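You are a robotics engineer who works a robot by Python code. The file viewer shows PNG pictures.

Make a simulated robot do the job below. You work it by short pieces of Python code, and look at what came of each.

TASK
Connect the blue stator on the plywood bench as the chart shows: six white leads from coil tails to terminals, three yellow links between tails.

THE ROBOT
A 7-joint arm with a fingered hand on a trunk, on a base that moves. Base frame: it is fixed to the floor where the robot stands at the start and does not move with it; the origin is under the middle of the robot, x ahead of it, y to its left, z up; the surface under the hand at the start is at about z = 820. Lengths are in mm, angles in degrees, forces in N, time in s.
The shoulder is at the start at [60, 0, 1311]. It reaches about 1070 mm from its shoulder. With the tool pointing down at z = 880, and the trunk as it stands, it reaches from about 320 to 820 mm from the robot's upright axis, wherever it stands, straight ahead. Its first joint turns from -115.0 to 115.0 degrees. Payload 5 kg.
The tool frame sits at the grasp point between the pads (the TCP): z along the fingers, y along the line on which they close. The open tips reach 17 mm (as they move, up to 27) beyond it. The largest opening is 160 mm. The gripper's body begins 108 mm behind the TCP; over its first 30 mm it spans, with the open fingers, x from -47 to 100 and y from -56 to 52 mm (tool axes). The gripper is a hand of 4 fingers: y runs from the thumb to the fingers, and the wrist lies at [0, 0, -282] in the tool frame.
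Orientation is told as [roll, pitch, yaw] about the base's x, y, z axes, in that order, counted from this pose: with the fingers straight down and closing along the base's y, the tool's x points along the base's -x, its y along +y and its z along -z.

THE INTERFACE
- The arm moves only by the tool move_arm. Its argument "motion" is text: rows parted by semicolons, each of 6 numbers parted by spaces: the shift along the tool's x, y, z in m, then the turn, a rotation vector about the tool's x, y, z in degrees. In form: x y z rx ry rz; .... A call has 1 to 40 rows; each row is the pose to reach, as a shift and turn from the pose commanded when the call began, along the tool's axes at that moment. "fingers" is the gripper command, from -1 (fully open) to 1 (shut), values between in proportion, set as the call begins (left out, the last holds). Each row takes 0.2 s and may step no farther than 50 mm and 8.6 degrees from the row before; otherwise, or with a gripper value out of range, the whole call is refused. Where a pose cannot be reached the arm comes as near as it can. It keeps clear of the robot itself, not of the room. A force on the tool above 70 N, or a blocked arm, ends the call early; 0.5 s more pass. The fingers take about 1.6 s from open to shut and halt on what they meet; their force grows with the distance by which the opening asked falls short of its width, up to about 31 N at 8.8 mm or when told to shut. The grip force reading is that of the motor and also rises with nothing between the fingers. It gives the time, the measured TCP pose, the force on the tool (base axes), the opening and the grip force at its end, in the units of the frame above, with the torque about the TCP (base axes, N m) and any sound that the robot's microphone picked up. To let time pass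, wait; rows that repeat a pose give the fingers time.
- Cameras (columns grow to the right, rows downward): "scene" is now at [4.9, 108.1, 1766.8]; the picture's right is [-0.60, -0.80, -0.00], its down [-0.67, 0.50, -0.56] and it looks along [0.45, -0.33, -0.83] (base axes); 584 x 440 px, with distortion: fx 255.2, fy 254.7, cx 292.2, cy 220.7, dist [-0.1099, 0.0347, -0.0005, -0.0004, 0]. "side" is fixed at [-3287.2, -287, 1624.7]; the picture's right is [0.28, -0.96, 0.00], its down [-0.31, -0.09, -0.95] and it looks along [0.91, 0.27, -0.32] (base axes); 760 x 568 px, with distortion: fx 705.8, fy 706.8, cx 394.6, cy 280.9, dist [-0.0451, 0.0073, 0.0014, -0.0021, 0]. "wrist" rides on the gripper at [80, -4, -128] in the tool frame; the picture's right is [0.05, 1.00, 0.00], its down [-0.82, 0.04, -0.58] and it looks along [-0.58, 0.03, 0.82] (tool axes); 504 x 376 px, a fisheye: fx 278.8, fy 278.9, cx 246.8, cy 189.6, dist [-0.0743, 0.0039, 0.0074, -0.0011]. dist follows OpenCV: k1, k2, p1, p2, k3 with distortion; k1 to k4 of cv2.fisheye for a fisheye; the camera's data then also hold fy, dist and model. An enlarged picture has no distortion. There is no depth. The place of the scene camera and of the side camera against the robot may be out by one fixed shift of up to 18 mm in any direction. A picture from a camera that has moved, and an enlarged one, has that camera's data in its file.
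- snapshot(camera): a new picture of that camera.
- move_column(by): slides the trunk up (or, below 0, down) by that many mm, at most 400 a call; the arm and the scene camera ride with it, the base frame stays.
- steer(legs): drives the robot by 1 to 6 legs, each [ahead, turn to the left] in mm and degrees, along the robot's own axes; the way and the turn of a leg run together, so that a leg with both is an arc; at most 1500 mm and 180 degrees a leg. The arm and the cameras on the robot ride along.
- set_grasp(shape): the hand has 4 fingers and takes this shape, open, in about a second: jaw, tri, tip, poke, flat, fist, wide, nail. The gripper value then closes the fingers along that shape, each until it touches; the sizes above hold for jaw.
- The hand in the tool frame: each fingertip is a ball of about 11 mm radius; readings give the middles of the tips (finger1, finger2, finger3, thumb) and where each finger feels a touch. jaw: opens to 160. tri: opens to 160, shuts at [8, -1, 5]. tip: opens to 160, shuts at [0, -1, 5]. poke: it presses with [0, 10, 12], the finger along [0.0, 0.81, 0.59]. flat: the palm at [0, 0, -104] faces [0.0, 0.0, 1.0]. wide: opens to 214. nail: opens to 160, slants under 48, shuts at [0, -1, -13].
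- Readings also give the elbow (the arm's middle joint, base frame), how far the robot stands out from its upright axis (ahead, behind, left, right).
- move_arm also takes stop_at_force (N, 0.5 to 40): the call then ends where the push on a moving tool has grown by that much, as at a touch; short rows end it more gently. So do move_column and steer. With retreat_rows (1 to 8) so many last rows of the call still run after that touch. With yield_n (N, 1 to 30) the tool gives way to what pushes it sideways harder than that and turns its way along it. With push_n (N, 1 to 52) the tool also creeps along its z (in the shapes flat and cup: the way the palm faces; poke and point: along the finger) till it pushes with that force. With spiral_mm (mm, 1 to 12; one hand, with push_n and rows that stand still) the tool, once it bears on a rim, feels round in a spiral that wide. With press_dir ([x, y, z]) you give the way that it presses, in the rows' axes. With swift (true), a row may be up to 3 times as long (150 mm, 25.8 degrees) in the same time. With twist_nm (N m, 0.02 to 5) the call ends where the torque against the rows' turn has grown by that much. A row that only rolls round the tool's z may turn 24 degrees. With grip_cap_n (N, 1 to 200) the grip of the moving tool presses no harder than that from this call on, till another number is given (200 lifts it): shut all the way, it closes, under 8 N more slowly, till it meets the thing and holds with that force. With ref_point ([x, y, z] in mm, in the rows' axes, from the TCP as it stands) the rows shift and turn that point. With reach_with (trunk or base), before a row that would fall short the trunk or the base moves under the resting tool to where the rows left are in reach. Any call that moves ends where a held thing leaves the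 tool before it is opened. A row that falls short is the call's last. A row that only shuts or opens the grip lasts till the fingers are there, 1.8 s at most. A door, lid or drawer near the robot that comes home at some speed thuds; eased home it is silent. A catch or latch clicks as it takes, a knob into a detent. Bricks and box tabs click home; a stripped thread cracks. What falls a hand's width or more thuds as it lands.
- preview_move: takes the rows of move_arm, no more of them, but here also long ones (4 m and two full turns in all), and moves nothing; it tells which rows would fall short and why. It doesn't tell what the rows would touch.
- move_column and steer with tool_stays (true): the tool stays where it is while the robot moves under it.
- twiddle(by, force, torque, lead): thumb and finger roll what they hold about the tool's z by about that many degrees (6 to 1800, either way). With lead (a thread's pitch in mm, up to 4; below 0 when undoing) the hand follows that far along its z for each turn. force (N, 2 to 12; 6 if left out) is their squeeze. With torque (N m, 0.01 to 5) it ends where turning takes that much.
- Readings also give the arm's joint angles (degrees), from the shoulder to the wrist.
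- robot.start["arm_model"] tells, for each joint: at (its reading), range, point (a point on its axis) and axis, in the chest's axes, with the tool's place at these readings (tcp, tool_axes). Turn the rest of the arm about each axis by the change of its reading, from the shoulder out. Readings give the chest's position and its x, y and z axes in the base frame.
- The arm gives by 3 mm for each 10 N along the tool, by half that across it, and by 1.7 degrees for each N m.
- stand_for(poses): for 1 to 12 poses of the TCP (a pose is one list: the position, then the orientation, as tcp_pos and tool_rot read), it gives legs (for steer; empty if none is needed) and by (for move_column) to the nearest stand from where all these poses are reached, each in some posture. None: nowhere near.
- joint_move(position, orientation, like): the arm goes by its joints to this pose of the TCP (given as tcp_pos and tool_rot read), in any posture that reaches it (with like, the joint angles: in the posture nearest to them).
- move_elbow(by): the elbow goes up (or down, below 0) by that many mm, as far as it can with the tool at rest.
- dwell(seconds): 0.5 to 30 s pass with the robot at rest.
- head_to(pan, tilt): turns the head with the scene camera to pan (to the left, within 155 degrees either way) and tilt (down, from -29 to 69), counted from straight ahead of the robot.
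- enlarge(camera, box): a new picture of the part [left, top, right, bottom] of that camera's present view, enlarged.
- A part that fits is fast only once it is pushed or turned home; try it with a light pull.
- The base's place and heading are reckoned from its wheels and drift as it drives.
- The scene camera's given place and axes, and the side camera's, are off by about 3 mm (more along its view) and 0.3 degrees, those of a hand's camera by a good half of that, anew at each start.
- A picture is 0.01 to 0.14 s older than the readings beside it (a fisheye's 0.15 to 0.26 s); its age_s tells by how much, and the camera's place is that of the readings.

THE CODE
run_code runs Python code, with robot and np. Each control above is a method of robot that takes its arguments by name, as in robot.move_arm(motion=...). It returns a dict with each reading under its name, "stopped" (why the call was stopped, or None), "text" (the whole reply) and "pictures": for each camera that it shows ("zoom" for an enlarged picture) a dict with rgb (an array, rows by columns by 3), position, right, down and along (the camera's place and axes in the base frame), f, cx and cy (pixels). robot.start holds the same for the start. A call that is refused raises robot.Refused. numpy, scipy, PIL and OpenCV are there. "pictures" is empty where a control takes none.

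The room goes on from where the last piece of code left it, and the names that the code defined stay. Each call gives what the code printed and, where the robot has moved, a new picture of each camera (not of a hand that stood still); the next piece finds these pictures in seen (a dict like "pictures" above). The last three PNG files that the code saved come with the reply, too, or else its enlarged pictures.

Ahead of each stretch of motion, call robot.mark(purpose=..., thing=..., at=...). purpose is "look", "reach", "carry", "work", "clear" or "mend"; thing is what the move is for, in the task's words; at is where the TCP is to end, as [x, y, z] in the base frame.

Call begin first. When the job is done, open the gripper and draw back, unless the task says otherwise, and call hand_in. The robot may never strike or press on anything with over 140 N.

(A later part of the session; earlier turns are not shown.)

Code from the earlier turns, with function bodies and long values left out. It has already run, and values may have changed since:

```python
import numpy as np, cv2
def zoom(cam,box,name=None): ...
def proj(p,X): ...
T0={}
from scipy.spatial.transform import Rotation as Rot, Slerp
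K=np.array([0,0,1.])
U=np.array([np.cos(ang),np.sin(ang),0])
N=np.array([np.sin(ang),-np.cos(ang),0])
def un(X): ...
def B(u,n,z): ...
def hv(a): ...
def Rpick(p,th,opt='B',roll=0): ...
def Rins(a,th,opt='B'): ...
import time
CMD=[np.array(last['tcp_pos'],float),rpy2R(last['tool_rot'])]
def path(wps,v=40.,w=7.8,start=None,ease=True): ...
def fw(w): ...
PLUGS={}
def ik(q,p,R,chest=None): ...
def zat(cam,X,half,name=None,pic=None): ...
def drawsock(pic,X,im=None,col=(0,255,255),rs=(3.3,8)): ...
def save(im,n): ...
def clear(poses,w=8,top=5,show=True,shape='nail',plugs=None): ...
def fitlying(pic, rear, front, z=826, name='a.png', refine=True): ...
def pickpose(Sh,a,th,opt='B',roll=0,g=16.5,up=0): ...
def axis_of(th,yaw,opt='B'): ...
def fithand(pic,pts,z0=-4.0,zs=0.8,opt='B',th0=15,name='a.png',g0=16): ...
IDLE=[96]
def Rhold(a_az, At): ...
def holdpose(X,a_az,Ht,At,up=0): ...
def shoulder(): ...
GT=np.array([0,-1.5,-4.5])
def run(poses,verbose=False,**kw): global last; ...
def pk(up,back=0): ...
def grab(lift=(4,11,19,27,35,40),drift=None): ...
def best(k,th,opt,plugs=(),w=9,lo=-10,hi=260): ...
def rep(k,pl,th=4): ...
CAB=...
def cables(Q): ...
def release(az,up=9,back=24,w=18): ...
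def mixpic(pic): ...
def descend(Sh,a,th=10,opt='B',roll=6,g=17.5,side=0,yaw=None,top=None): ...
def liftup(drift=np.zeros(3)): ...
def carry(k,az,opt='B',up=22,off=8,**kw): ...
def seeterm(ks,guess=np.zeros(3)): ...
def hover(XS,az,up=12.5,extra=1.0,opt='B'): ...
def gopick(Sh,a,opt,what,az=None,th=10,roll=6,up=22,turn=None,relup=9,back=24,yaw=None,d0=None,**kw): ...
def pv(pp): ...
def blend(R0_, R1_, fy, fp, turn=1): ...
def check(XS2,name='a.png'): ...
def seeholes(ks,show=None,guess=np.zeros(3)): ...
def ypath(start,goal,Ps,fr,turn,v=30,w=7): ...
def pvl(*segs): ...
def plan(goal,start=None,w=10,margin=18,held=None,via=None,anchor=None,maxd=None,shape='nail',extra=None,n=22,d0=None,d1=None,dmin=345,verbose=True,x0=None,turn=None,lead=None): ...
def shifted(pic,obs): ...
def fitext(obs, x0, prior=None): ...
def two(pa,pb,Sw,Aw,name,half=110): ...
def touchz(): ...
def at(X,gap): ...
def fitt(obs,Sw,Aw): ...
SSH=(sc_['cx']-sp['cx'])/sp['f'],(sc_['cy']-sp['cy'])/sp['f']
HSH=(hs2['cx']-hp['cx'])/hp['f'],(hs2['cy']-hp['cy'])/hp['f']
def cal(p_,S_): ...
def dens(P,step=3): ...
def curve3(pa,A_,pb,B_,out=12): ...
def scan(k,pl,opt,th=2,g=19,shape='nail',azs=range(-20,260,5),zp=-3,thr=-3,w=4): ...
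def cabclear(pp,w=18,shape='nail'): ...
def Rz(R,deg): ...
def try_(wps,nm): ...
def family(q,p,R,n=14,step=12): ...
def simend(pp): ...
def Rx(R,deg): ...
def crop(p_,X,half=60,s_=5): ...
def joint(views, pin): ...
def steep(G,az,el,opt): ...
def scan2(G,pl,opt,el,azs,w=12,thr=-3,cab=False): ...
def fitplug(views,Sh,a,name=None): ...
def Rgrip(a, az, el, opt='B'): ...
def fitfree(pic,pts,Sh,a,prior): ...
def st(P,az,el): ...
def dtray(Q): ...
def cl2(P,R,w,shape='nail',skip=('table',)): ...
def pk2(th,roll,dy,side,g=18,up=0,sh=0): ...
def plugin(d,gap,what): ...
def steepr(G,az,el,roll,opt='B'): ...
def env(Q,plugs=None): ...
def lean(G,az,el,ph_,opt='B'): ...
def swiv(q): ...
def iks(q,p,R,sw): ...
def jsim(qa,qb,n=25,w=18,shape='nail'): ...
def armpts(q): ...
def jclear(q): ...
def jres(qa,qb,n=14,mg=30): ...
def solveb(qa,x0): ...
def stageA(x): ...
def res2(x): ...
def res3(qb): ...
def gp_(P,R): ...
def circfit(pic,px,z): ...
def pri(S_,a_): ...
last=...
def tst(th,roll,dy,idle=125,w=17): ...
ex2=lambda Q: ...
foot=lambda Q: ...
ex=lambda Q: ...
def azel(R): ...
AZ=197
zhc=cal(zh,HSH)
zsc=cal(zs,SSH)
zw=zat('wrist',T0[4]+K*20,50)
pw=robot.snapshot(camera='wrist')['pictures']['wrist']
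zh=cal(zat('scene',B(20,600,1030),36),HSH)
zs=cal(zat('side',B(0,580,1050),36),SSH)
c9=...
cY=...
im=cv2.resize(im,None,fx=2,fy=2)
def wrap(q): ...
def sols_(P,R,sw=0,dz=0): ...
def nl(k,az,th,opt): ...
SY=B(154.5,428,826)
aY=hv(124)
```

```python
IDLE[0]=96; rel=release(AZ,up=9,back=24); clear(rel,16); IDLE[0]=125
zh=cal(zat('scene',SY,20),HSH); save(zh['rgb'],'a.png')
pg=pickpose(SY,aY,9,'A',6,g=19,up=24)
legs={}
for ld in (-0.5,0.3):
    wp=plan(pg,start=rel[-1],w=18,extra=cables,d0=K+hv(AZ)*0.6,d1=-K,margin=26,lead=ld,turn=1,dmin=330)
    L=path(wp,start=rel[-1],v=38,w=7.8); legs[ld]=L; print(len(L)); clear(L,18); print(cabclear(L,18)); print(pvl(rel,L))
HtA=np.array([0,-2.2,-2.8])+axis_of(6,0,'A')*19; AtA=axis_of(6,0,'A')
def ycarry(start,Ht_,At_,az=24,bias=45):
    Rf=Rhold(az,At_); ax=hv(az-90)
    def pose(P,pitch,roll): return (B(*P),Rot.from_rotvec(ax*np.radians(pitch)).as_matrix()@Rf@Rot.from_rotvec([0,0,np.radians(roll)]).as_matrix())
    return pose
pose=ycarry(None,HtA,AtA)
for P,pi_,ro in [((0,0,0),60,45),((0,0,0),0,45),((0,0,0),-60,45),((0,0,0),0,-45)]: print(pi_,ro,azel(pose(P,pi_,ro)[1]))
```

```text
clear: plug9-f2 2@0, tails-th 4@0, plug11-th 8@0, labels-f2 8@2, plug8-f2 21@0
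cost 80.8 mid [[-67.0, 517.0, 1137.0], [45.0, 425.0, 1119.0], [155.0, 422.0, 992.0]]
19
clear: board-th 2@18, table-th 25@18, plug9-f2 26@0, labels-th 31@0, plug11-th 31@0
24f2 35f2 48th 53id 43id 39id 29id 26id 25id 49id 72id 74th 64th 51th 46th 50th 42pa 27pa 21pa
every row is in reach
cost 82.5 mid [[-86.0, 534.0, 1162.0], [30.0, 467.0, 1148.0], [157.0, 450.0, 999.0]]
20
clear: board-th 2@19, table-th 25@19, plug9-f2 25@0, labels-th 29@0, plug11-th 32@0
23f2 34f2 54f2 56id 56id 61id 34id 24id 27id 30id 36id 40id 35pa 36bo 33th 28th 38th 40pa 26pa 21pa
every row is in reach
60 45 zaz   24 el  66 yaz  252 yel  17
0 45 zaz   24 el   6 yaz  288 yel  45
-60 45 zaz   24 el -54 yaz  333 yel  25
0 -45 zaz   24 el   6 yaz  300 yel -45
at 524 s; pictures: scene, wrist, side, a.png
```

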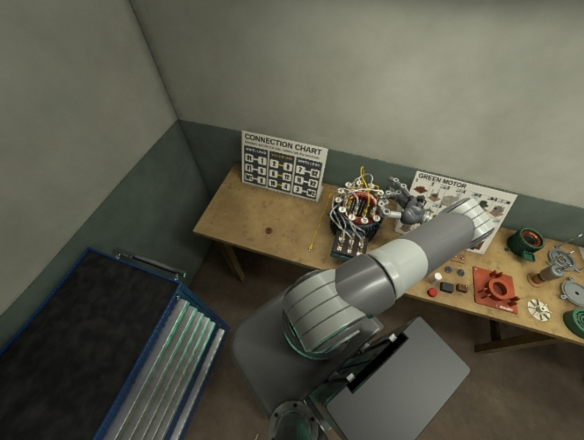

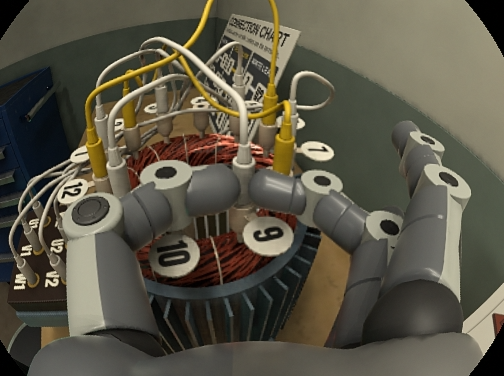

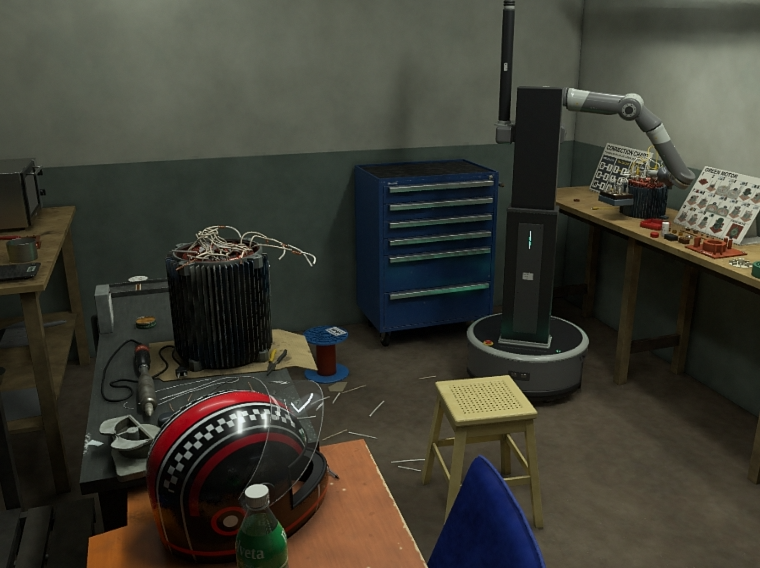

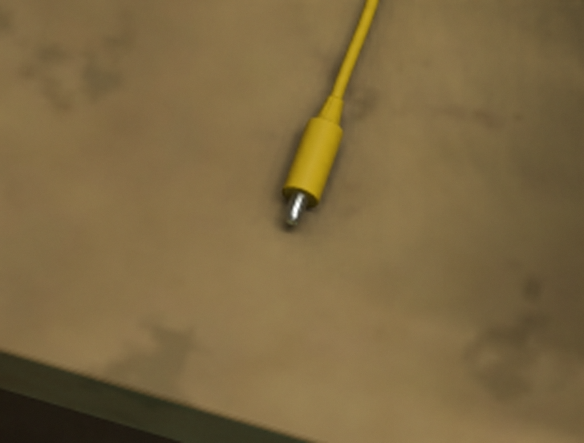

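```python
SY,aY=fitlying(zh,(326,122),(301,196),name=None); IDLE[0]=125
RY=Rpick(aY,8,'A',3.5); PY=SY-aY*19-RY@GT; pg=(PY+K*26+U*7,RY); print([cl2(PY+K*h,RY,16.5)[0] for h in (0,6,12,18)],cl2(*pg,16.5)[0])
legs={}
for ld in (-0.5,0.3):
    wp=plan(pg,start=rel[-1],w=17,extra=cables,d0=K+hv(AZ)*0.6,d1=-K-U*0.35,margin=26,lead=ld,turn=1,dmin=330)
    L=path(wp,start=rel[-1],v=38,w=7.8); legs[ld]=L; print(len(L)); clear(L,17); print(cabclear(L,17))
def ypose(P,az,pitch,roll,At_=AtA): return (B(*P),Rot.from_rotvec(hv(az-90)*np.radians(pitch)).as_matrix()@Rhold(az,At_)@Rot.from_rotvec([0,0,np.radians(roll)]).as_matrix())
st_=(PY+K*40+U*18,RY); IDLE[0]=96
wps=[ypose((215,480,950),45,72,-35),ypose((240,525,1060),45,50,15),ypose((225,565,1150),42,25,30),ypose((165,605,1140),36,10,12)]
pc1=path(wps,start=st_,v=32,w=7.4); pc2=path([ypose((110,625,1105),28,3,0),holdpose(T0[4]+hv(24)*6,24,HtA,AtA,up=24),holdpose(T0[4],24,HtA,AtA,up=-5)],start=pc1[-1],v=20,w=4)
print(len(pc1),len(pc2)); clear(pc1+pc2[:-3],4); print(cabclear(pc1+pc2,4)); print([int(np.linalg.norm(un(p_-282*R_[:,2])-shoulder())) for p_,R_ in pc1+pc2])
for ld,L in legs.items(): print(ld,pvl(rel,L,[(PY,RY),st_],pc1,pc2))
IDLE[0]=125
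for ld,L in legs.items():
    q=np.array(last['joint angles']); o=[]
    for i,(p_,R_) in enumerate(rel+L+[(PY,RY),st_]+pc1+pc2):
        q,e=ik(q,p_,R_)
        if i%7==6: o.append(q.round().astype(int).tolist())
    print(o,q.round())
```

```text
shoulder [155.6 427.3 826. ] dir 123.3
[(14.3, 'board', 'th'), (12.0, 'board', 'th'), (8.4, 'board', 'th'), (5.9, 'board', 'th')] (11.9, 'board', 'th')
cost 75.4 mid [[-65.0, 514.0, 1137.0], [42.0, 424.0, 1119.0], [148.0, 424.0, 987.0]]
19
clear: board-th 12@18, plug9-f2 26@0, table-th 28@18, labels-th 31@0, plug11-th 32@0
24f2 35f2 47th 51id 41id 38id 29id 26id 24id 45id 67id 68th 58th 46th 43th 50th 48bo 38pa 33pa
cost 74.2 mid [[-91.0, 531.0, 1144.0], [11.0, 451.0, 1150.0], [140.0, 437.0, 1034.0]]
21
clear: board-th 12@20, plug9-f2 25@0, labels-th 27@0, table-th 28@20, tails-th 31@0
23f2 31f2 46f2 52id 42id 43id 37id 24id 29id 29id 45id 56id 59pa 58pa 52th 38th 32th 39th 45th 37pa 33pa
23 10
clear: plug3-th 21@29, labels-idle 24@29, plug5-f2 25@29, board-th 32@0, table-idle 33@0
52pa 61th 68th 76th 86th 97th 104th 110th 116th 120id 115id 113id 109id 105id 106id 118id 134id 145id 152id 149f2 130f2 111th 101th 95th 80th 67th 51th 35th 16id 1th -16th -9th -11id
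[519, 512, 507, 505, 505, 508, 513, 516, 521, 528, 537, 548, 561, 574, 589, 604, 621, 638, 657, 677, 692, 702, 706, 711, 722, 733, 743, 752, 757, 765, 772, 777, 779]
-0.5 would fall short: row 20, 21, 22, 23, 24, 25, 26, 27, 28, 29, 30 (row 20: joint 7 at its end (1 is at the shoulder); short by 24.0 mm and 12.0 degrees
0.3 would fall short: row 21, 22, 23, 24, 25, 26, 27, 28, 29, 30, 31 (row 21: joint 7 at its end (1 is at the shoulder); short by 22.0 mm and 11.0 degrees
[[100, 83, 10, 62, -86, -112, 162], [70, 37, -12, 115, -115, -77, 122], [40, 53, -7, 115, -132, -31, 95], [35, 62, -6, 109, -139, -21, 82], [-5, 61, -38, 109, -129, -34, 147], [-23, 74, -61, 94, -129, -67, 218], [-11, 92, -69, 64, -139, -103, 245], [9, 102, -65, 41, -136, -123, 250]] [  19.  109.  -63.   25. -130. -135.  262.]
[[100, 86, 12, 57, -86, -116, 166], [84, 54, 1, 84, -113, -116, 144], [50, 48, -2, 107, -144, -59, 114], [44, 69, 1, 105, -158, -17, 89], [10, 57, -23, 111, -142, -24, 134], [-19, 67, -52, 100, -135, -53, 202], [-17, 84, -66, 72, -139, -96, 251], [3, 97, -62, 48, -141, -117, 247]] [  19.  108.  -60.   25. -133. -135.  263.]
at 524 s; pictures: scene, wrist, side
```

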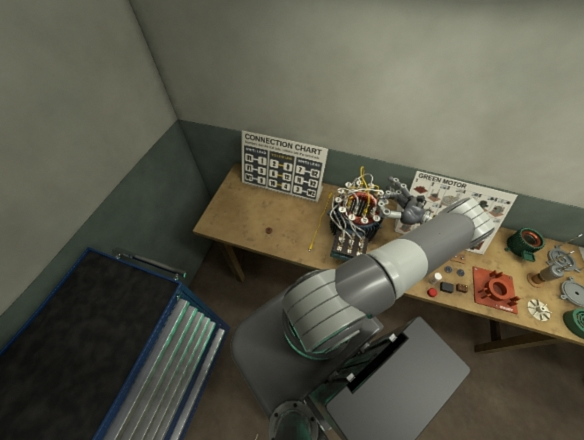

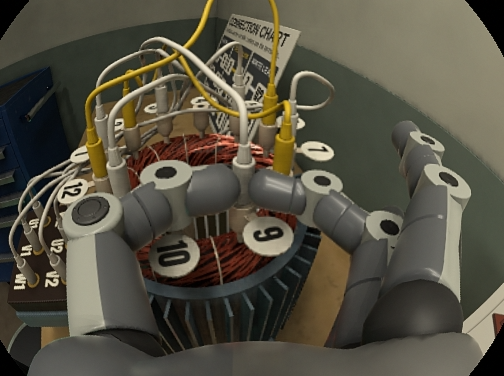

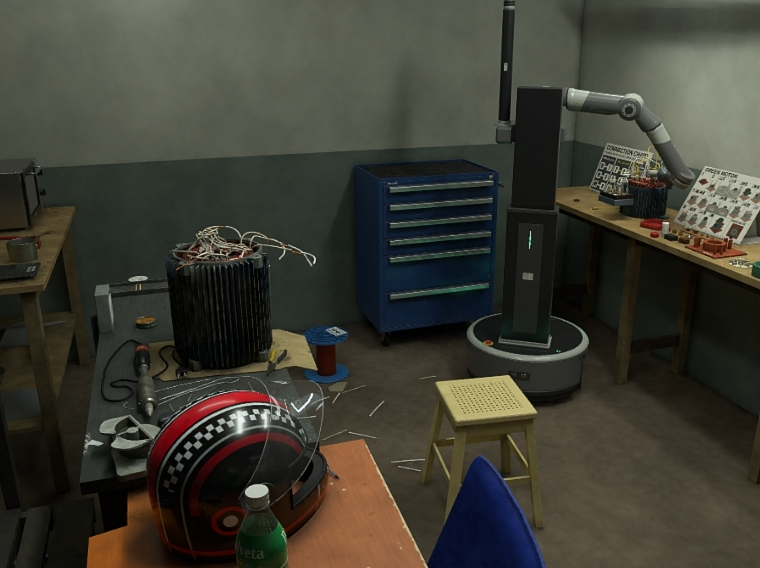

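```python
def hp(P,az,el,roll): return (B(*P),Rins(az,el,'B')@Rot.from_rotvec([0,0,np.radians(roll)]).as_matrix())
IDLE[0]=125; legs={}
for nm_,w_ in {'a':[hp((-125,590,1095),188,18,-8),hp((-85,540,1140),162,42,-45),hp((20,495,1140),128,58,-95),hp((130,470,1075),112,70,-140),hp((172,450,960),114,86,-172),pg],
               'b':[hp((-125,590,1095),188,18,-8),hp((-85,540,1140),160,42,-45),hp((25,500,1140),120,58,-100),hp((140,475,1075),100,68,-150),hp((176,452,960),100,86,-188),pg]}.items():
    L=path(w_,start=rel[-1],v=38,w=8.0); legs[nm_]=L; print(nm_,len(L)); clear(L,17); print(cabclear(L,17)); print([int(np.linalg.norm(un(p_-282*R_[:,2])-shoulder())) for p_,R_ in L])
    print(pv(rel+L)); print(pvl(rel,L,[(PY,RY),st_],pc1,pc2))
    q=np.array(last['joint angles']); o=[]
    for i,(p_,R_) in enumerate(rel+L+[(PY,RY),st_]+pc1+pc2):
        q,e=ik(q,p_,R_)
        if i%6==5: o.append(q.round().astype(int).tolist())
    print(o,q.round())
```

```text
a 25
clear: board-th 12@24, table-th 28@24, labels-th 28@0, plug9-f2 31@0, plug11-th 33@0
29f2 48th 56th 60th 63th 64th 66th 67th 66th 66th 69f2 68f2 65id 65id 70id 90id 83th 77th 72th 64th 51th 43th 49th 40pa 33pa
[698, 660, 620, 582, 542, 501, 460, 422, 392, 361, 334, 316, 317, 325, 338, 354, 367, 381, 397, 416, 437, 462, 491, 516, 527]
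every row is in reach
every row is in reach
[[100, 86, 12, 59, -84, -113, 163], [89, 44, -9, 112, -82, -74, 109], [46, 19, -19, 144, -37, -21, 35], [27, 33, -11, 133, -38, 1, 8], [62, 66, 21, 109, -57, 23, -39], [51, 60, 16, 111, -53, 22, -19], [25, 51, 0, 108, -44, 35, 20], [8, 52, -13, 94, -43, 64, 44], [2, 71, -29, 68, -61, 105, 27], [12, 88, -35, 48, -68, 122, -2], [22, 105, -41, 25, -74, 137, -15]] [ 22. 105. -41.  25. -74. 137. -15.]
b 26
clear: board-th 12@25, table-th 28@25, labels-th 28@0, plug9-f2 31@0, plug11-th 33@0
29f2 48th 56th 60th 62th 64th 66th 67th 65th 63th 66f2 65f2 64id 68id 69id 88id 95th 88th 82th 76th 67th 54th 45th 49th 40pa 33pa
[698, 659, 619, 579, 538, 496, 454, 416, 387, 359, 336, 321, 320, 329, 343, 360, 375, 384, 395, 408, 424, 443, 467, 493, 517, 527]
every row is in reach
every row is in reach
[[100, 86, 12, 59, -84, -113, 163], [89, 43, -9, 113, -81, -74, 109], [42, 19, -21, 143, -31, -20, 34], [13, 34, -22, 133, -25, 3, 5], [54, 60, 15, 113, -46, 18, -38], [52, 62, 15, 110, -45, 21, -34], [23, 52, -4, 109, -33, 29, 6], [3, 53, -21, 97, -31, 55, 35], [-5, 69, -37, 72, -48, 98, 31], [7, 86, -41, 53, -59, 116, 2], [20, 104, -47, 27, -66, 135, -15]] [ 21. 106. -48.  25. -67. 136. -16.]
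at 524 s; pictures: scene, wrist, side
```

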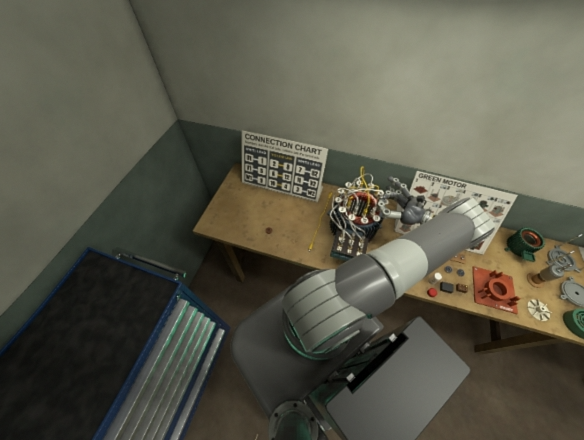

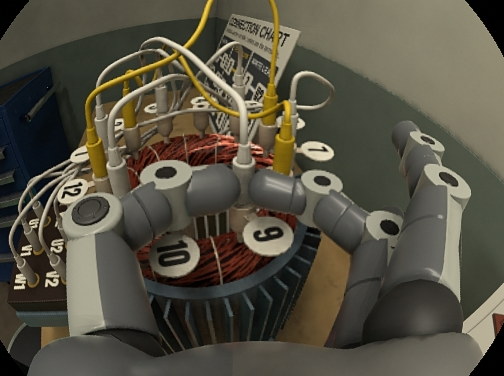

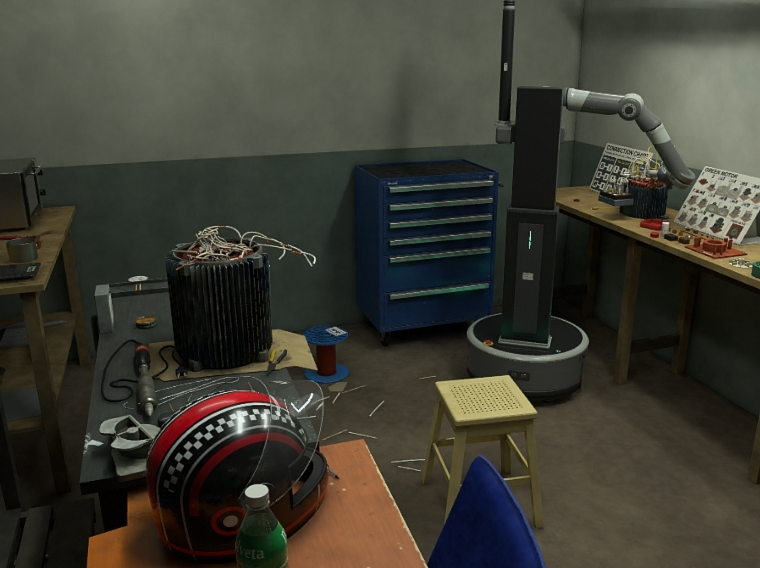

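```python
L=legs['a']
robot.mark(purpose='clear',thing='white lead W1-9, plug in tail 9',at=[float(x) for x in rel[-1][0]])
r=run(rel,fingers=fw(16.5))
t_=pvl(L,[(PY,RY),st_],pc1,pc2); print(t_)
if 'every row' in t_:
    robot.mark(purpose='reach',thing='yellow link 10-4, near plug',at=[float(x) for x in PY])
    r=run(L); time.sleep(0.4); zp=zat('wrist',SY-13*aY,50,'a.png'); zh2=zat('scene',B(0,600,1030),36,'b.png')
```

```text
t 525.8 un [ -94.9  622.4 1052.3] err [-0.6  0.4  1.6] rot [ 0.  -0.2 -0.3] F [-0.1, 0.0, 0.2] w 16.5 g 0.1 elbow [-225.  314. 1371.] q [ 101.   86.   11.   60.  -84. -113.  163.] 
every row is in reach
t 532.0 un [161.9 446.2 849.5] err [-1.9  0.5  1.9] rot [-0.   0.   0.1] F [0.6, -0.2, 0.4] w 16.5 g 0.0 elbow [  23.  408. 1496.] q [ 61.  68.  20. 107. -52.  23. -46.]
at 532 s; pictures: scene, wrist, side, a.png, b.png
```

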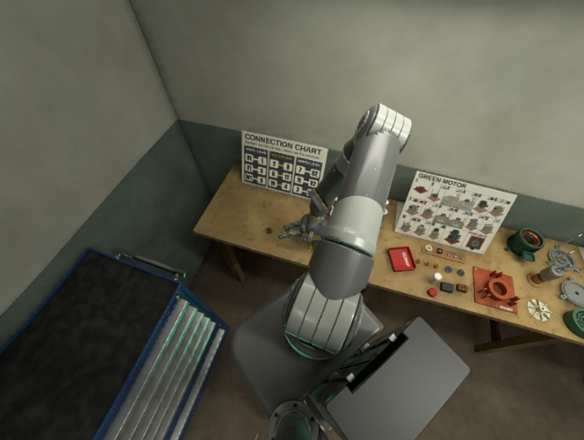

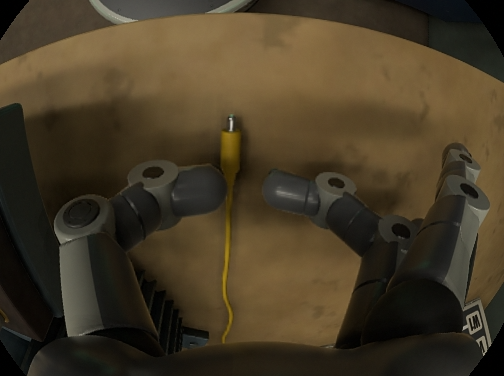

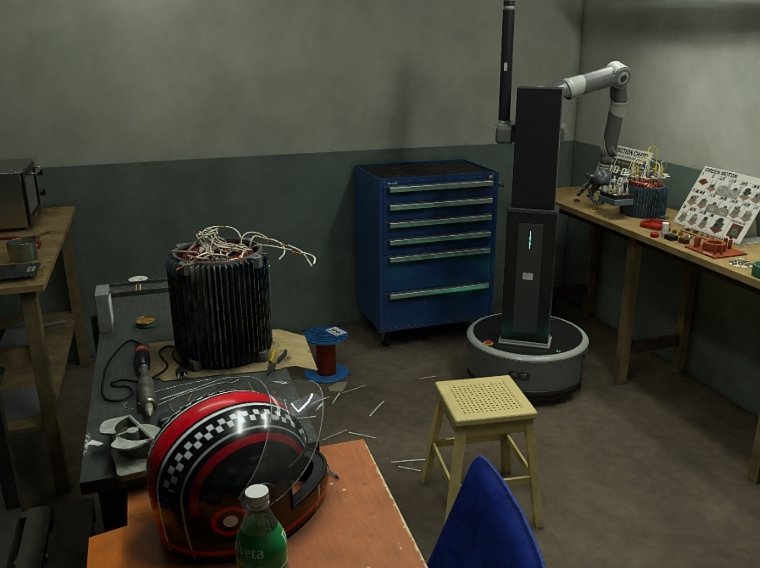

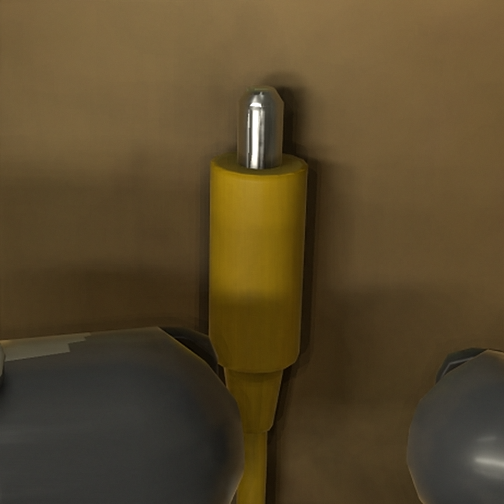

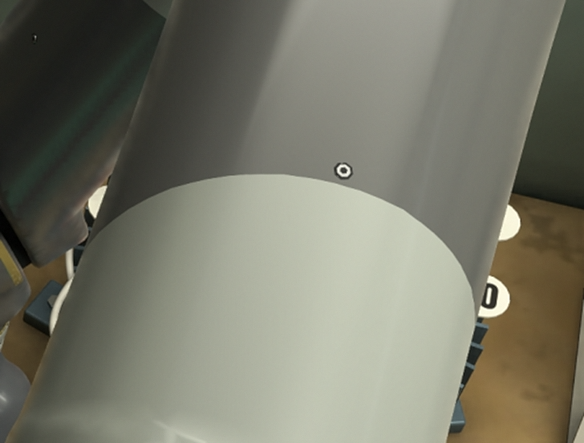

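```python
Sh,a=fitlying(mixpic(zp),(253,358),(259,167))
r=descend(Sh,a,th=8,opt='A',roll=3.5,g=19.5); print(r.get('touch'),r['fingertips'])
zp=zoom('wrist',[197,130,297,230],'a.png')
```

```text
shoulder [155.2 426.2 826. ] dir 123.2
t 535.4 un [157.6 446.7 821.4] err [ 1.3  1.5 -0. ] rot [-0.   0.   0.1] F [0.0, 0.5, 0.2] w 16.1 g 0.0 elbow [  23.  414. 1471.] q [ 61.  71.  18. 105. -52.  21. -46.] STOP stopped in row 12: the force on the tool changed by as much as was ask
above plan -0.2
None [[30.1, 123.9, -14.5], [-0.7, 18.9, -10.9], [-29.8, 122.3, -13.1], [0.2, -20.9, -13.9]]
at 535 s; pictures: scene, wrist, side, a.png
```

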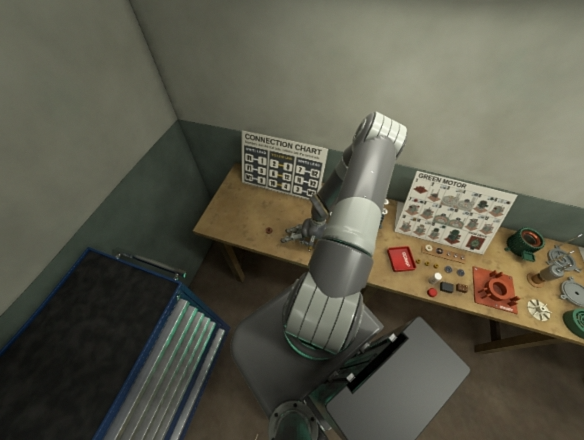

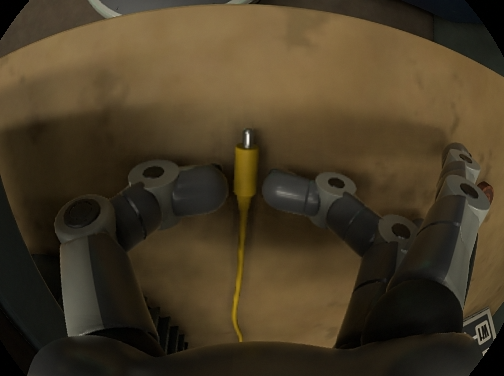

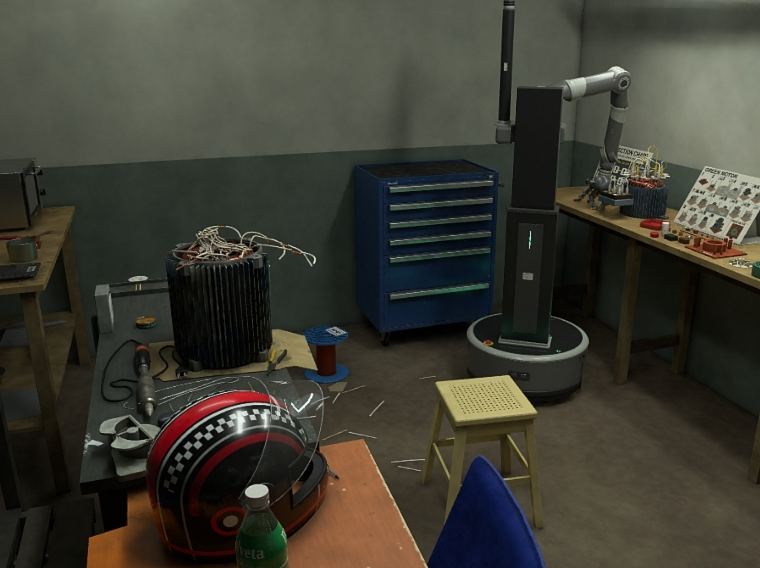

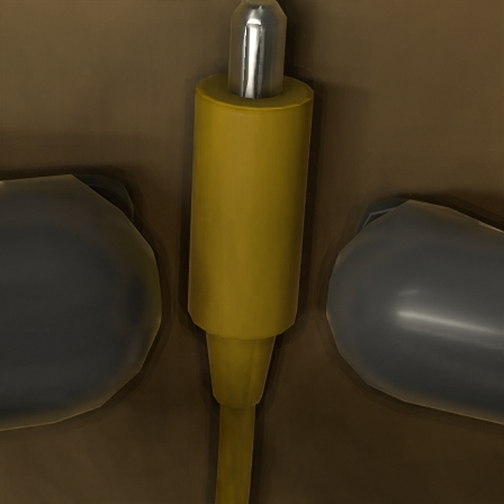

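```python
p0,Rc=CMD[0].copy(),CMD[1]
r=run([(p0-K*1.4,Rc)]); r=grab()
robot.mark(purpose='carry',thing='yellow link 10-4, near plug to tail 4',at=[float(x) for x in holdpose(T0[4],24,HtA,AtA)[0]])
p0,Rc=CMD[0].copy(),CMD[1]
r=run([(p0+K*h+U*d+N*d*0.3,Rc) for h,d in ((4,0),(11,2),(19,6),(28,11),(36,17),(41,21))],fingers=1,grip_cap_n=20); time.sleep(0.4); print(r['fingertips'])
zp=zoom('wrist',[205,122,289,206],'a.png')
```

```text
t 535.6 un [157.7 446.6 821.4] err [1.4 1.4 1.4] rot [-0.   0.   0.1] F [0.1, 0.8, -0.5] w 16.1 g 0.1 elbow [  23.  414. 1471.] q [ 61.  71.  18. 105. -52.  21. -46.] 
t 537.3 un [156.8 445.4 820.1] err [0.5 0.2 0.8] rot [-0.1 -0.2  0.1] F [-0.5, 0.0, 4.1] w 5.1 g 4.4 elbow [  23.  414. 1470.] q [ 61.  72.  18. 105. -52.  21. -46.] 
    ['mean force: [0.34, 0.52, 2.22]', 'touch: [-, [-1.4, 4.8, -8.0], [-32.5, 113.1, 2.7], [-1.5, -5.8, -9.0]]']
   tips [[29.9, 106.8, -2.2], [-0.2, 12.1, -11.8], [-29.8, 114.4, -5.7], [0.2, -16.4, -14.8]]
t 539.0 un [175.6 451.1 859.8] err [-1.8 -0.4 -0.5] rot [-0.1  0.1  0. ] F [-0.1, -0.2, -0.5] w 5.0 g 5.5 elbow [  30.  403. 1501.] q [ 60.  67.  21. 107. -51.  25. -47.] 
    ['touch: [-, [0.3, 3.8, -8.6], -, [-0.8, -6.1, -9.1]]']
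[[29.7, 114.9, -6.8], [-0.2, 12.1, -11.8], [-30.8, 114.9, -7.4], [0.2, -16.4, -14.8]]
at 539 s; pictures: scene, wrist, side, a.png
```

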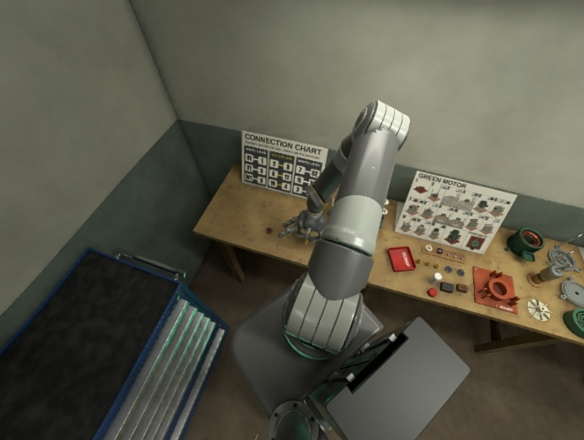

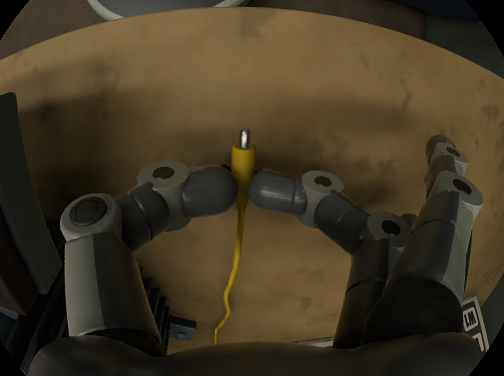

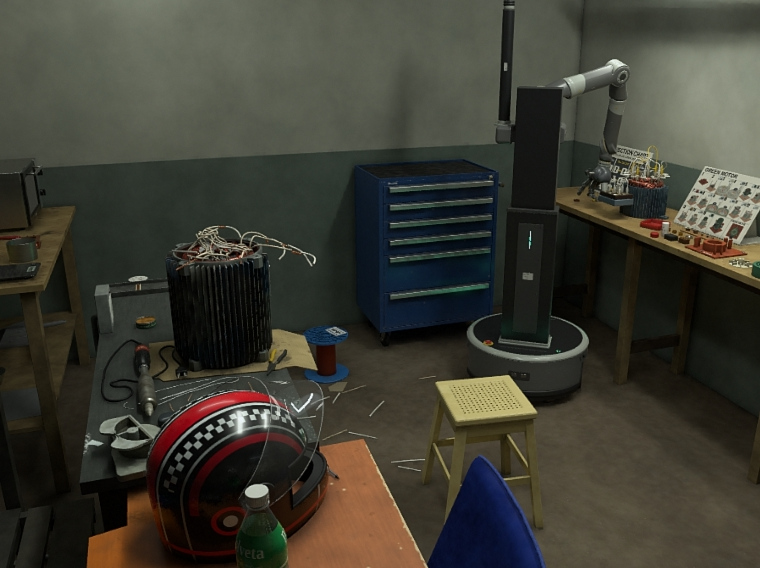

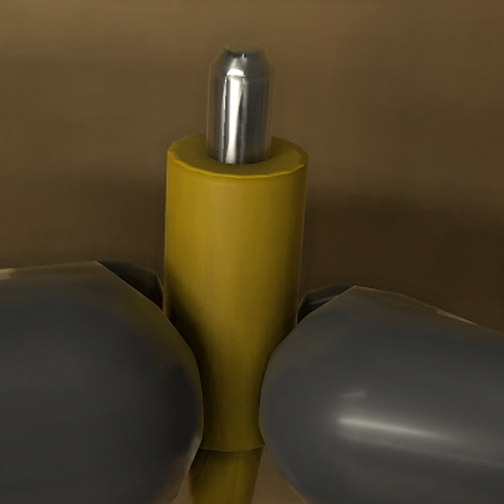

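```python
p0,Rc=CMD[0].copy(),CMD[1]
pts={'front':[(167,153),(183,137),(308,158),(290,173),(238,178),(188,170),(294,141)],'rear':[(228,451),(205,449),(255,449)],'tip':[(240,44),(214,58),(267,60)]}
Ht,At=fithand(zp,pts,z0=-4.5,zs=1.0,opt='A',th0=8,g0=19,name=None)
r=run([(p0+K*h+U*d+N*d*0.5,Rc) for h,d in ((2,1),(6,3),(12,6),(17,8),(20,9))],fingers=fw(0.3),grip_cap_n=22); time.sleep(0.4); print(r['fingertips'])
zp=zoom('wrist',[205,122,289,206],'a.png')
```

```text
g 18.1 y -2.2 z -4.4 tilt 7.2 yaw -0.8 rms 0.8 pin [24.9 -2.5 -1.3]
t 540.4 un [185.1 455.9 880.5] err [-1.2 -0.1  0.2] rot [-0.1  0.1  0.1] F [0.1, -0.8, 0.2] w 4.3 g 5.5 elbow [  28.  402. 1518.] q [ 60.  65.  22. 108. -50.  27. -48.] 
    ['touch: [-, [0.4, 4.3, -7.7], -, [-1.4, -6.4, -8.9]]']
[[30.0, 116.3, -8.6], [-0.2, 12.1, -11.8], [-30.1, 117.3, -7.9], [0.2, -16.4, -14.8]]
at 540 s; pictures: scene, wrist, side, a.png
```

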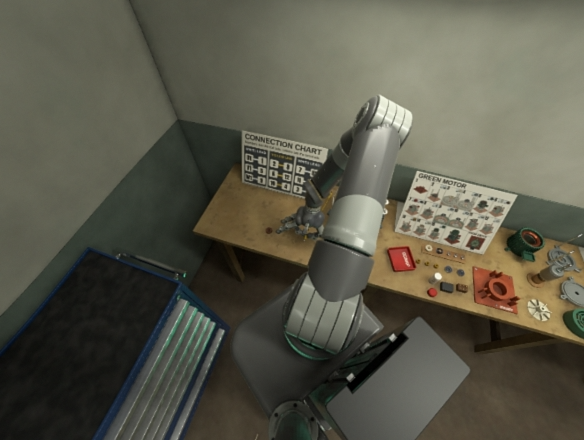

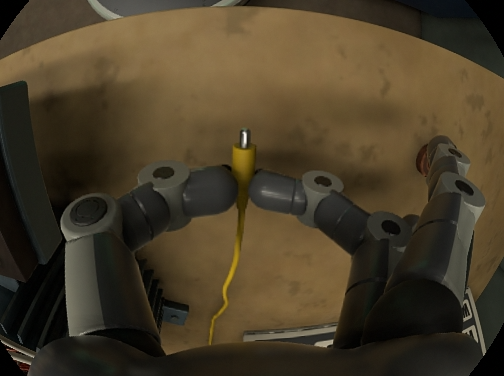

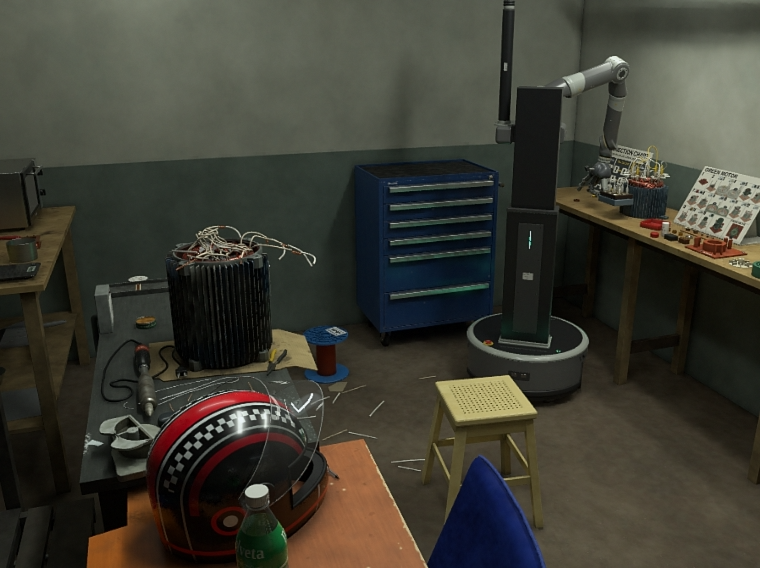

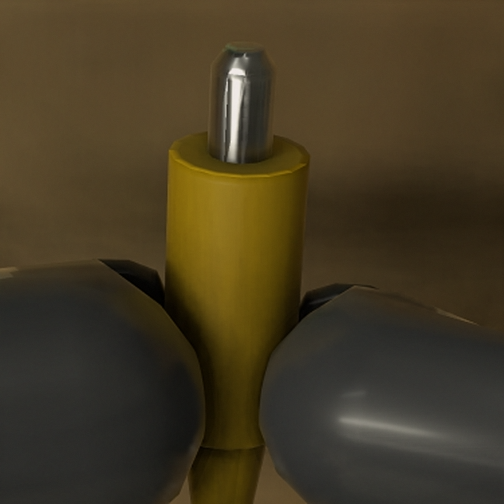

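```python
IDLE[0]=105
wps=[ypose((218,485,960),45,72,-35,At),ypose((240,525,1060),45,50,12,At),ypose((232,565,1145),42,25,30,At),ypose((195,600,1150),38,10,8,At)]
pc1=path(wps,v=30,w=7.0); pc2=path([ypose((110,625,1105),28,3,0,At),holdpose(T0[4]+hv(24)*6,24,Ht,At,up=24),holdpose(T0[4],24,Ht,At,up=-5)],start=pc1[-1],v=20,w=4)
c=clear(pc1,4); t_=pv(pc1+pc2); print(t_,len(pc1))
if 'every row' in t_ and c>15:
    r=run(pc1,fingers=1,grip_cap_n=20); time.sleep(0.8); print(r['fingertips'])
    zp=zoom('wrist',[205,122,289,206],'a.png'); zh=zat('scene',B(170,600,1000),55,'b.png'); zs=zat('side',B(180,590,1010),48,'c.png')
```

```text
clear: board-th 45@0, table-idle 57@0, plugW2-th 66@0, labels-palm 69@0, plugU1-th 70@0
every row is in reach 24
t 545.7 un [ 196.   600.  1149.4] err [ 1.   0.  -0.6] rot [-0.1 -0.1  0.3] F [0.3, 0.4, -1.2] w 1.7 g 19.6 elbow [ 350.  270. 1444.] q [ -0.  76. -35.  63. -60. 108.  13.] 
    ['touch: [-, [0.5, 4.2, -2.7], -, [0.9, -7.5, -2.7]]']
[[30.1, 94.3, 3.9], [-0.5, 10.8, -11.7], [-29.7, 94.8, 4.0], [-0.2, -14.7, -14.5]]
at 547 s; pictures: scene, wrist, side, a.png, b.png, c.png
```

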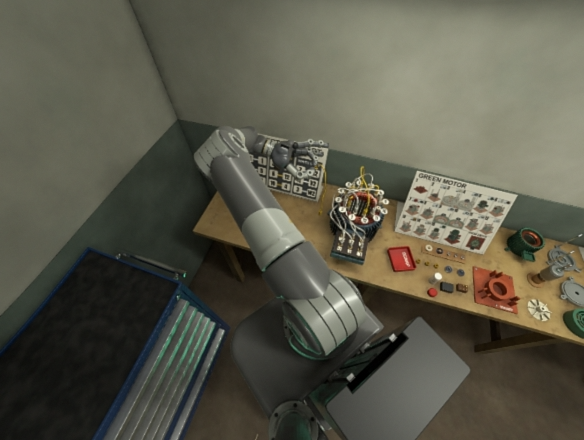

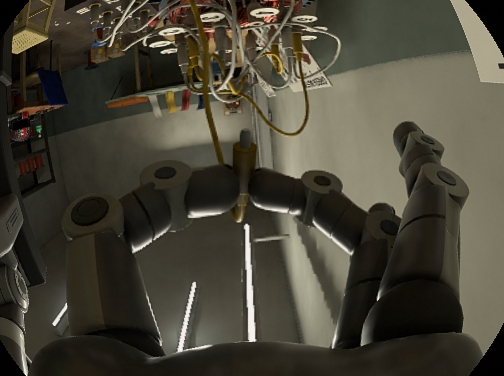

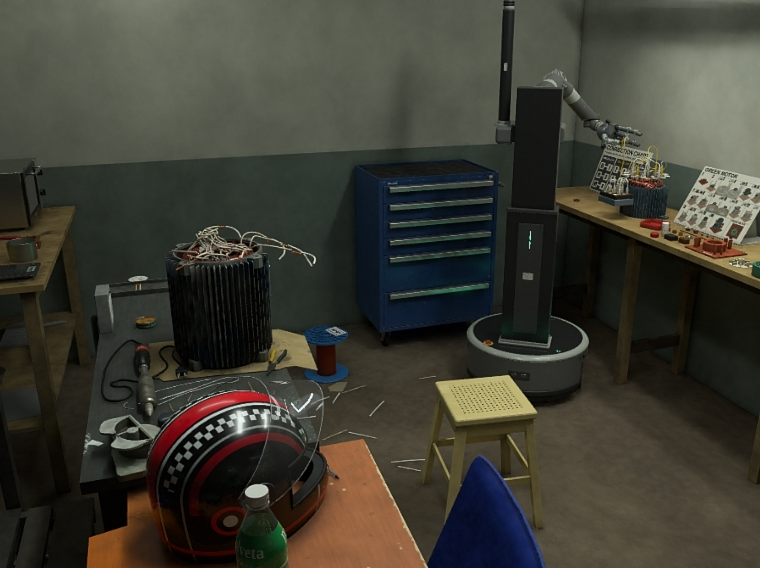

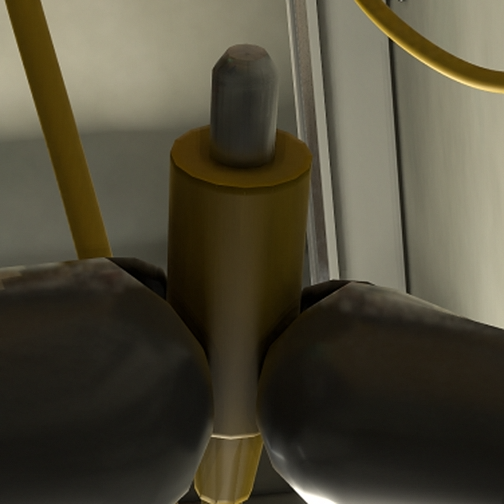

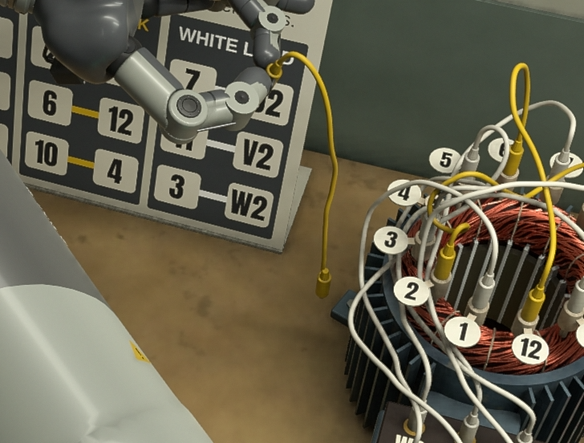

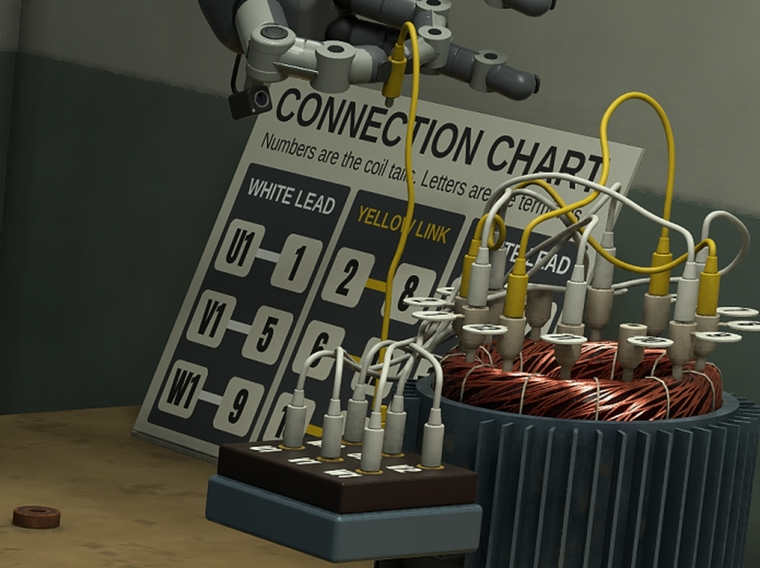

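```python
save(zp['rgb'],'a.png'); save(zh['rgb'],'b.png'); save(zs['rgb'],'c.png'); print(last['text'])
```

```text
time: 545.7
tcp_pos: [505.4, -378.2, 1149.4]
tool_rot: [26.8, -70.6, -169.8]
contact_force: [0.3, 0.4, -1.2]
torque: [-0.02, 0.02, 0.02]
width: 1.7
grip_force: 19.6
shape: nail
fingertips: [[30.1, 94.3, 3.9], [-0.5, 10.8, -11.7], [-29.7, 94.8, 4.0], [-0.2, -14.7, -14.5]]
touch: [-, [0.5, 4.2, -2.7], -, [0.9, -7.5, -2.7]]
joint angles: [-0.2, 75.9, -34.9, 63.2, -59.8, 108.2, 12.8]
elbow: [441.7, -19.4, 1444.5]
joints allow a turn about the tool's z of: [200.0, -190.0]
trunk travel left (down, up): [-993.0, -3.0]
robot x, y, heading: [-1.0, 2.5, -0.1]
stands out: [784.0, 302.0, 345.0, 474.0]
chest position: [-0.8, 1.0, 1383.1]
chest axes: [[1.0, 0.0, 0.0001], [0.0, 1.0, -0.0002], [-0.0001, 0.0002, 1.0]]
head pan, tilt: [-36.7, 56.2]
at 547 s; pictures: a.png, b.png, c.png
```

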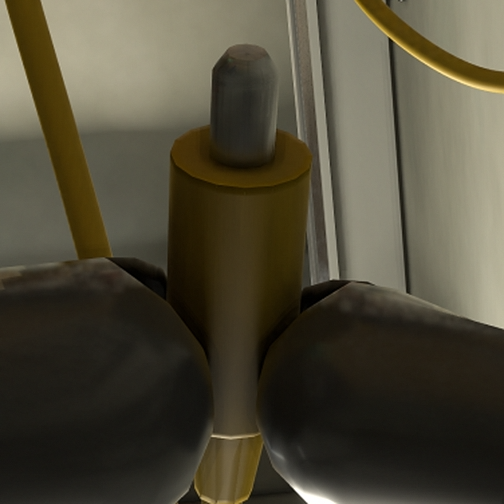

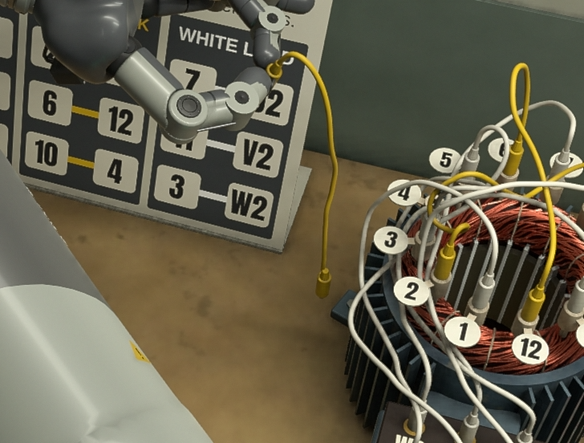

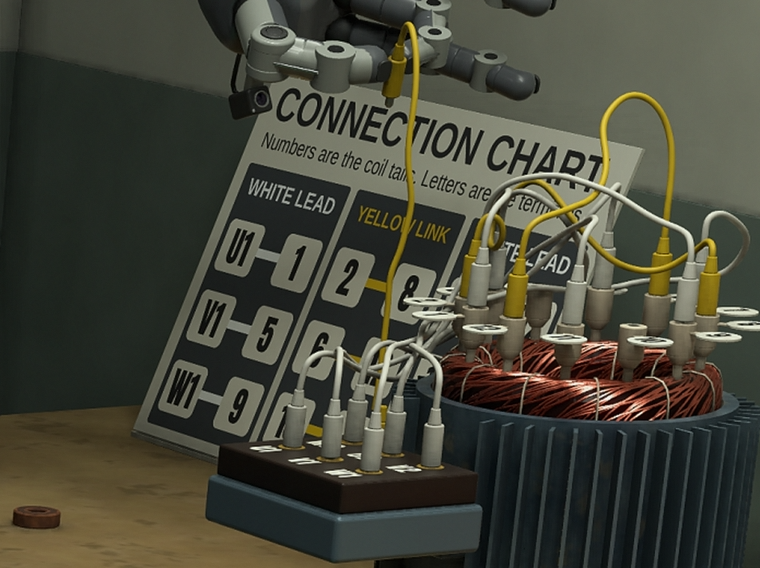

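```python
print(Ht,At)
pts={'front':[(171,155),(186,133),(312,160),(292,182),(242,189),(190,180),(297,138)],'rear':[(236,437),(213,436),(260,435)],'tip':[(245,44),(216,60),(275,62)]}
Ht,At=fithand(zp,pts,z0=touchz()-0.6,zs=0.6,opt='A',th0=4,g0=18)
print(Ht,At)
cH=[(280,64),(290,55),(305,62),(322,90),(332,130),(333,180),(328,220),(325,265)]
cS=[(402,38),(408,23),(414,45),(414,100),(412,160),(410,220),(392,275),(386,330),(383,380)]
print(curve3(zh,cH,zs,cS).round(0))
print(un(CMD[0]+CMD[1]@Ht), un(CMD[1]@At*100))
for k,c in CAB.items(): print(k,np.array(c).round(0).tolist())
```

```text
[18.  -2.4 -2.1] [ 1.  -0.   0.1]
g 18.8 y -2.0 z -3.2 tilt -1.6 yaw -0.5 rms 0.7 pin [25.8 -2.2 -3.9]
[18.8 -2.1 -3.7] [ 1. -0. -0.]
[[ 193.  594. 1176.    0.]
 [ 176.  587. 1186.    5.]
 [ 162.  575. 1185.    1.]
 [ 154.  576. 1166.    0.]
 [ 148.  574. 1147.    0.]
 [ 144.  571. 1129.    0.]
 [ 141.  572. 1110.    0.]
 [ 140.  573. 1090.    1.]
 [ 140.  575. 1071.    0.]
 [ 139.  571. 1051.    0.]
 [ 136.  563. 1033.    1.]
 [ 134.  560. 1015.    0.]]
[ 204.2  600.3 1133. ] [ 32.7  12.8 -93.6]
7 [[-21.0, 682.0, 1060.0], [-19.0, 683.0, 1079.0], [-13.0, 692.0, 1093.0], [-3.0, 708.0, 1095.0], [9.0, 720.0, 1088.0], [22.0, 728.0, 1077.0], [33.0, 726.0, 1063.0], [42.0, 715.0, 1051.0], [47.0, 699.0, 1041.0], [51.0, 684.0, 1032.0], [55.0, 666.0, 1023.0], [56.0, 647.0, 1021.0], [55.0, 629.0, 1024.0], [55.0, 611.0, 1027.0], [54.0, 592.0, 1025.0], [54.0, 573.0, 1023.0], [35.0, 535.0, 1015.0], [5.0, 495.0, 1005.0], [-5.0, 476.0, 975.0]]
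11 [[76.0, 593.0, 1010.0], [75.0, 609.0, 1014.0], [70.0, 619.0, 1026.0], [61.0, 624.0, 1040.0], [47.0, 625.0, 1053.0], [34.0, 624.0, 1062.0], [19.0, 621.0, 1071.0], [5.0, 616.0, 1078.0], [-10.0, 608.0, 1083.0], [-24.0, 598.0, 1086.0], [-35.0, 587.0, 1086.0], [-55.0, 563.0, 1075.0], [-56.0, 561.0, 1060.0]]
3 [[64.0, 591.0, 1063.0], [61.0, 590.0, 1077.0], [53.0, 589.0, 1089.0], [40.0, 594.0, 1092.0], [32.0, 603.0, 1089.0], [28.0, 614.0, 1081.0], [28.0, 626.0, 1071.0], [30.0, 636.0, 1061.0], [35.0, 644.0, 1052.0], [44.0, 652.0, 1042.0], [53.0, 658.0, 1033.0], [61.0, 661.0, 1023.0], [85.0, 640.0, 1005.0], [98.0, 600.0, 1000.0], [85.0, 540.0, 1000.0], [50.0, 490.0, 1000.0], [35.0, 476.0, 975.0]]
5 [[46, 662, 1060], [40, 660, 1085], [15, 652, 1098], [0, 635, 1085], [20, 625, 1060], [55, 618, 1035], [75, 605, 1012], [86, 598, 988], [100, 571, 975], [103, 540, 969], [82, 515, 967], [50, 480, 985], [15, 445, 998], [-5, 431, 975]]
Y28 [[46, 560, 1060], [42, 568, 1083], [40, 580, 1070], [62, 575, 1075], [62, 590, 1115], [40, 605, 1115], [0, 620, 1085], [-35, 650, 1080], [-55, 663, 1080], [-55, 663, 1060]]
Y12 [[-24.0, 542.0, 1060.0], [-24.0, 542.0, 1060.0], [-24.0, 548.0, 1081.0], [-22.0, 568.0, 1089.0], [-16.0, 591.0, 1092.0], [-7.0, 610.0, 1098.0], [3.0, 619.0, 1113.0], [17.0, 625.0, 1131.0], [28.0, 637.0, 1143.0], [25.0, 655.0, 1158.0], [27.0, 675.0, 1150.0], [20.0, 685.0, 1110.0], [15.0, 681.0, 1060.0]]
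1 [[13.0, 542.0, 1060.0], [22.0, 548.0, 1085.0], [45.0, 565.0, 1090.0], [75.0, 595.0, 1072.0], [91.0, 609.0, 1053.0], [99.0, 624.0, 1032.0], [101.0, 642.0, 1008.0], [109.0, 627.0, 986.0], [107.0, 598.0, 979.0], [102.0, 570.0, 974.0], [86.0, 545.0, 966.0], [70.0, 520.0, 967.0], [61.0, 498.0, 978.0], [53.0, 477.0, 992.0], [40.0, 445.0, 998.0], [34.0, 431.0, 976.0]]
9 [[-74.0, 631.0, 1060.0], [-73.0, 626.0, 1068.0], [-65.0, 631.0, 1079.0], [-49.0, 628.0, 1085.0], [-38.0, 621.0, 1089.0], [-26.0, 611.0, 1095.0], [-16.0, 603.0, 1101.0], [-1.0, 597.0, 1105.0], [13.0, 591.0, 1105.0], [29.0, 584.0, 1103.0], [43.0, 578.0, 1096.0], [55.0, 576.0, 1084.0], [61.0, 578.0, 1071.0], [55.0, 555.0, 1030.0], [30.0, 500.0, 1000.0], [-30.0, 445.0, 998.0], [-46.0, 431.0, 976.0]]
at 547 s; pictures: a.png
```

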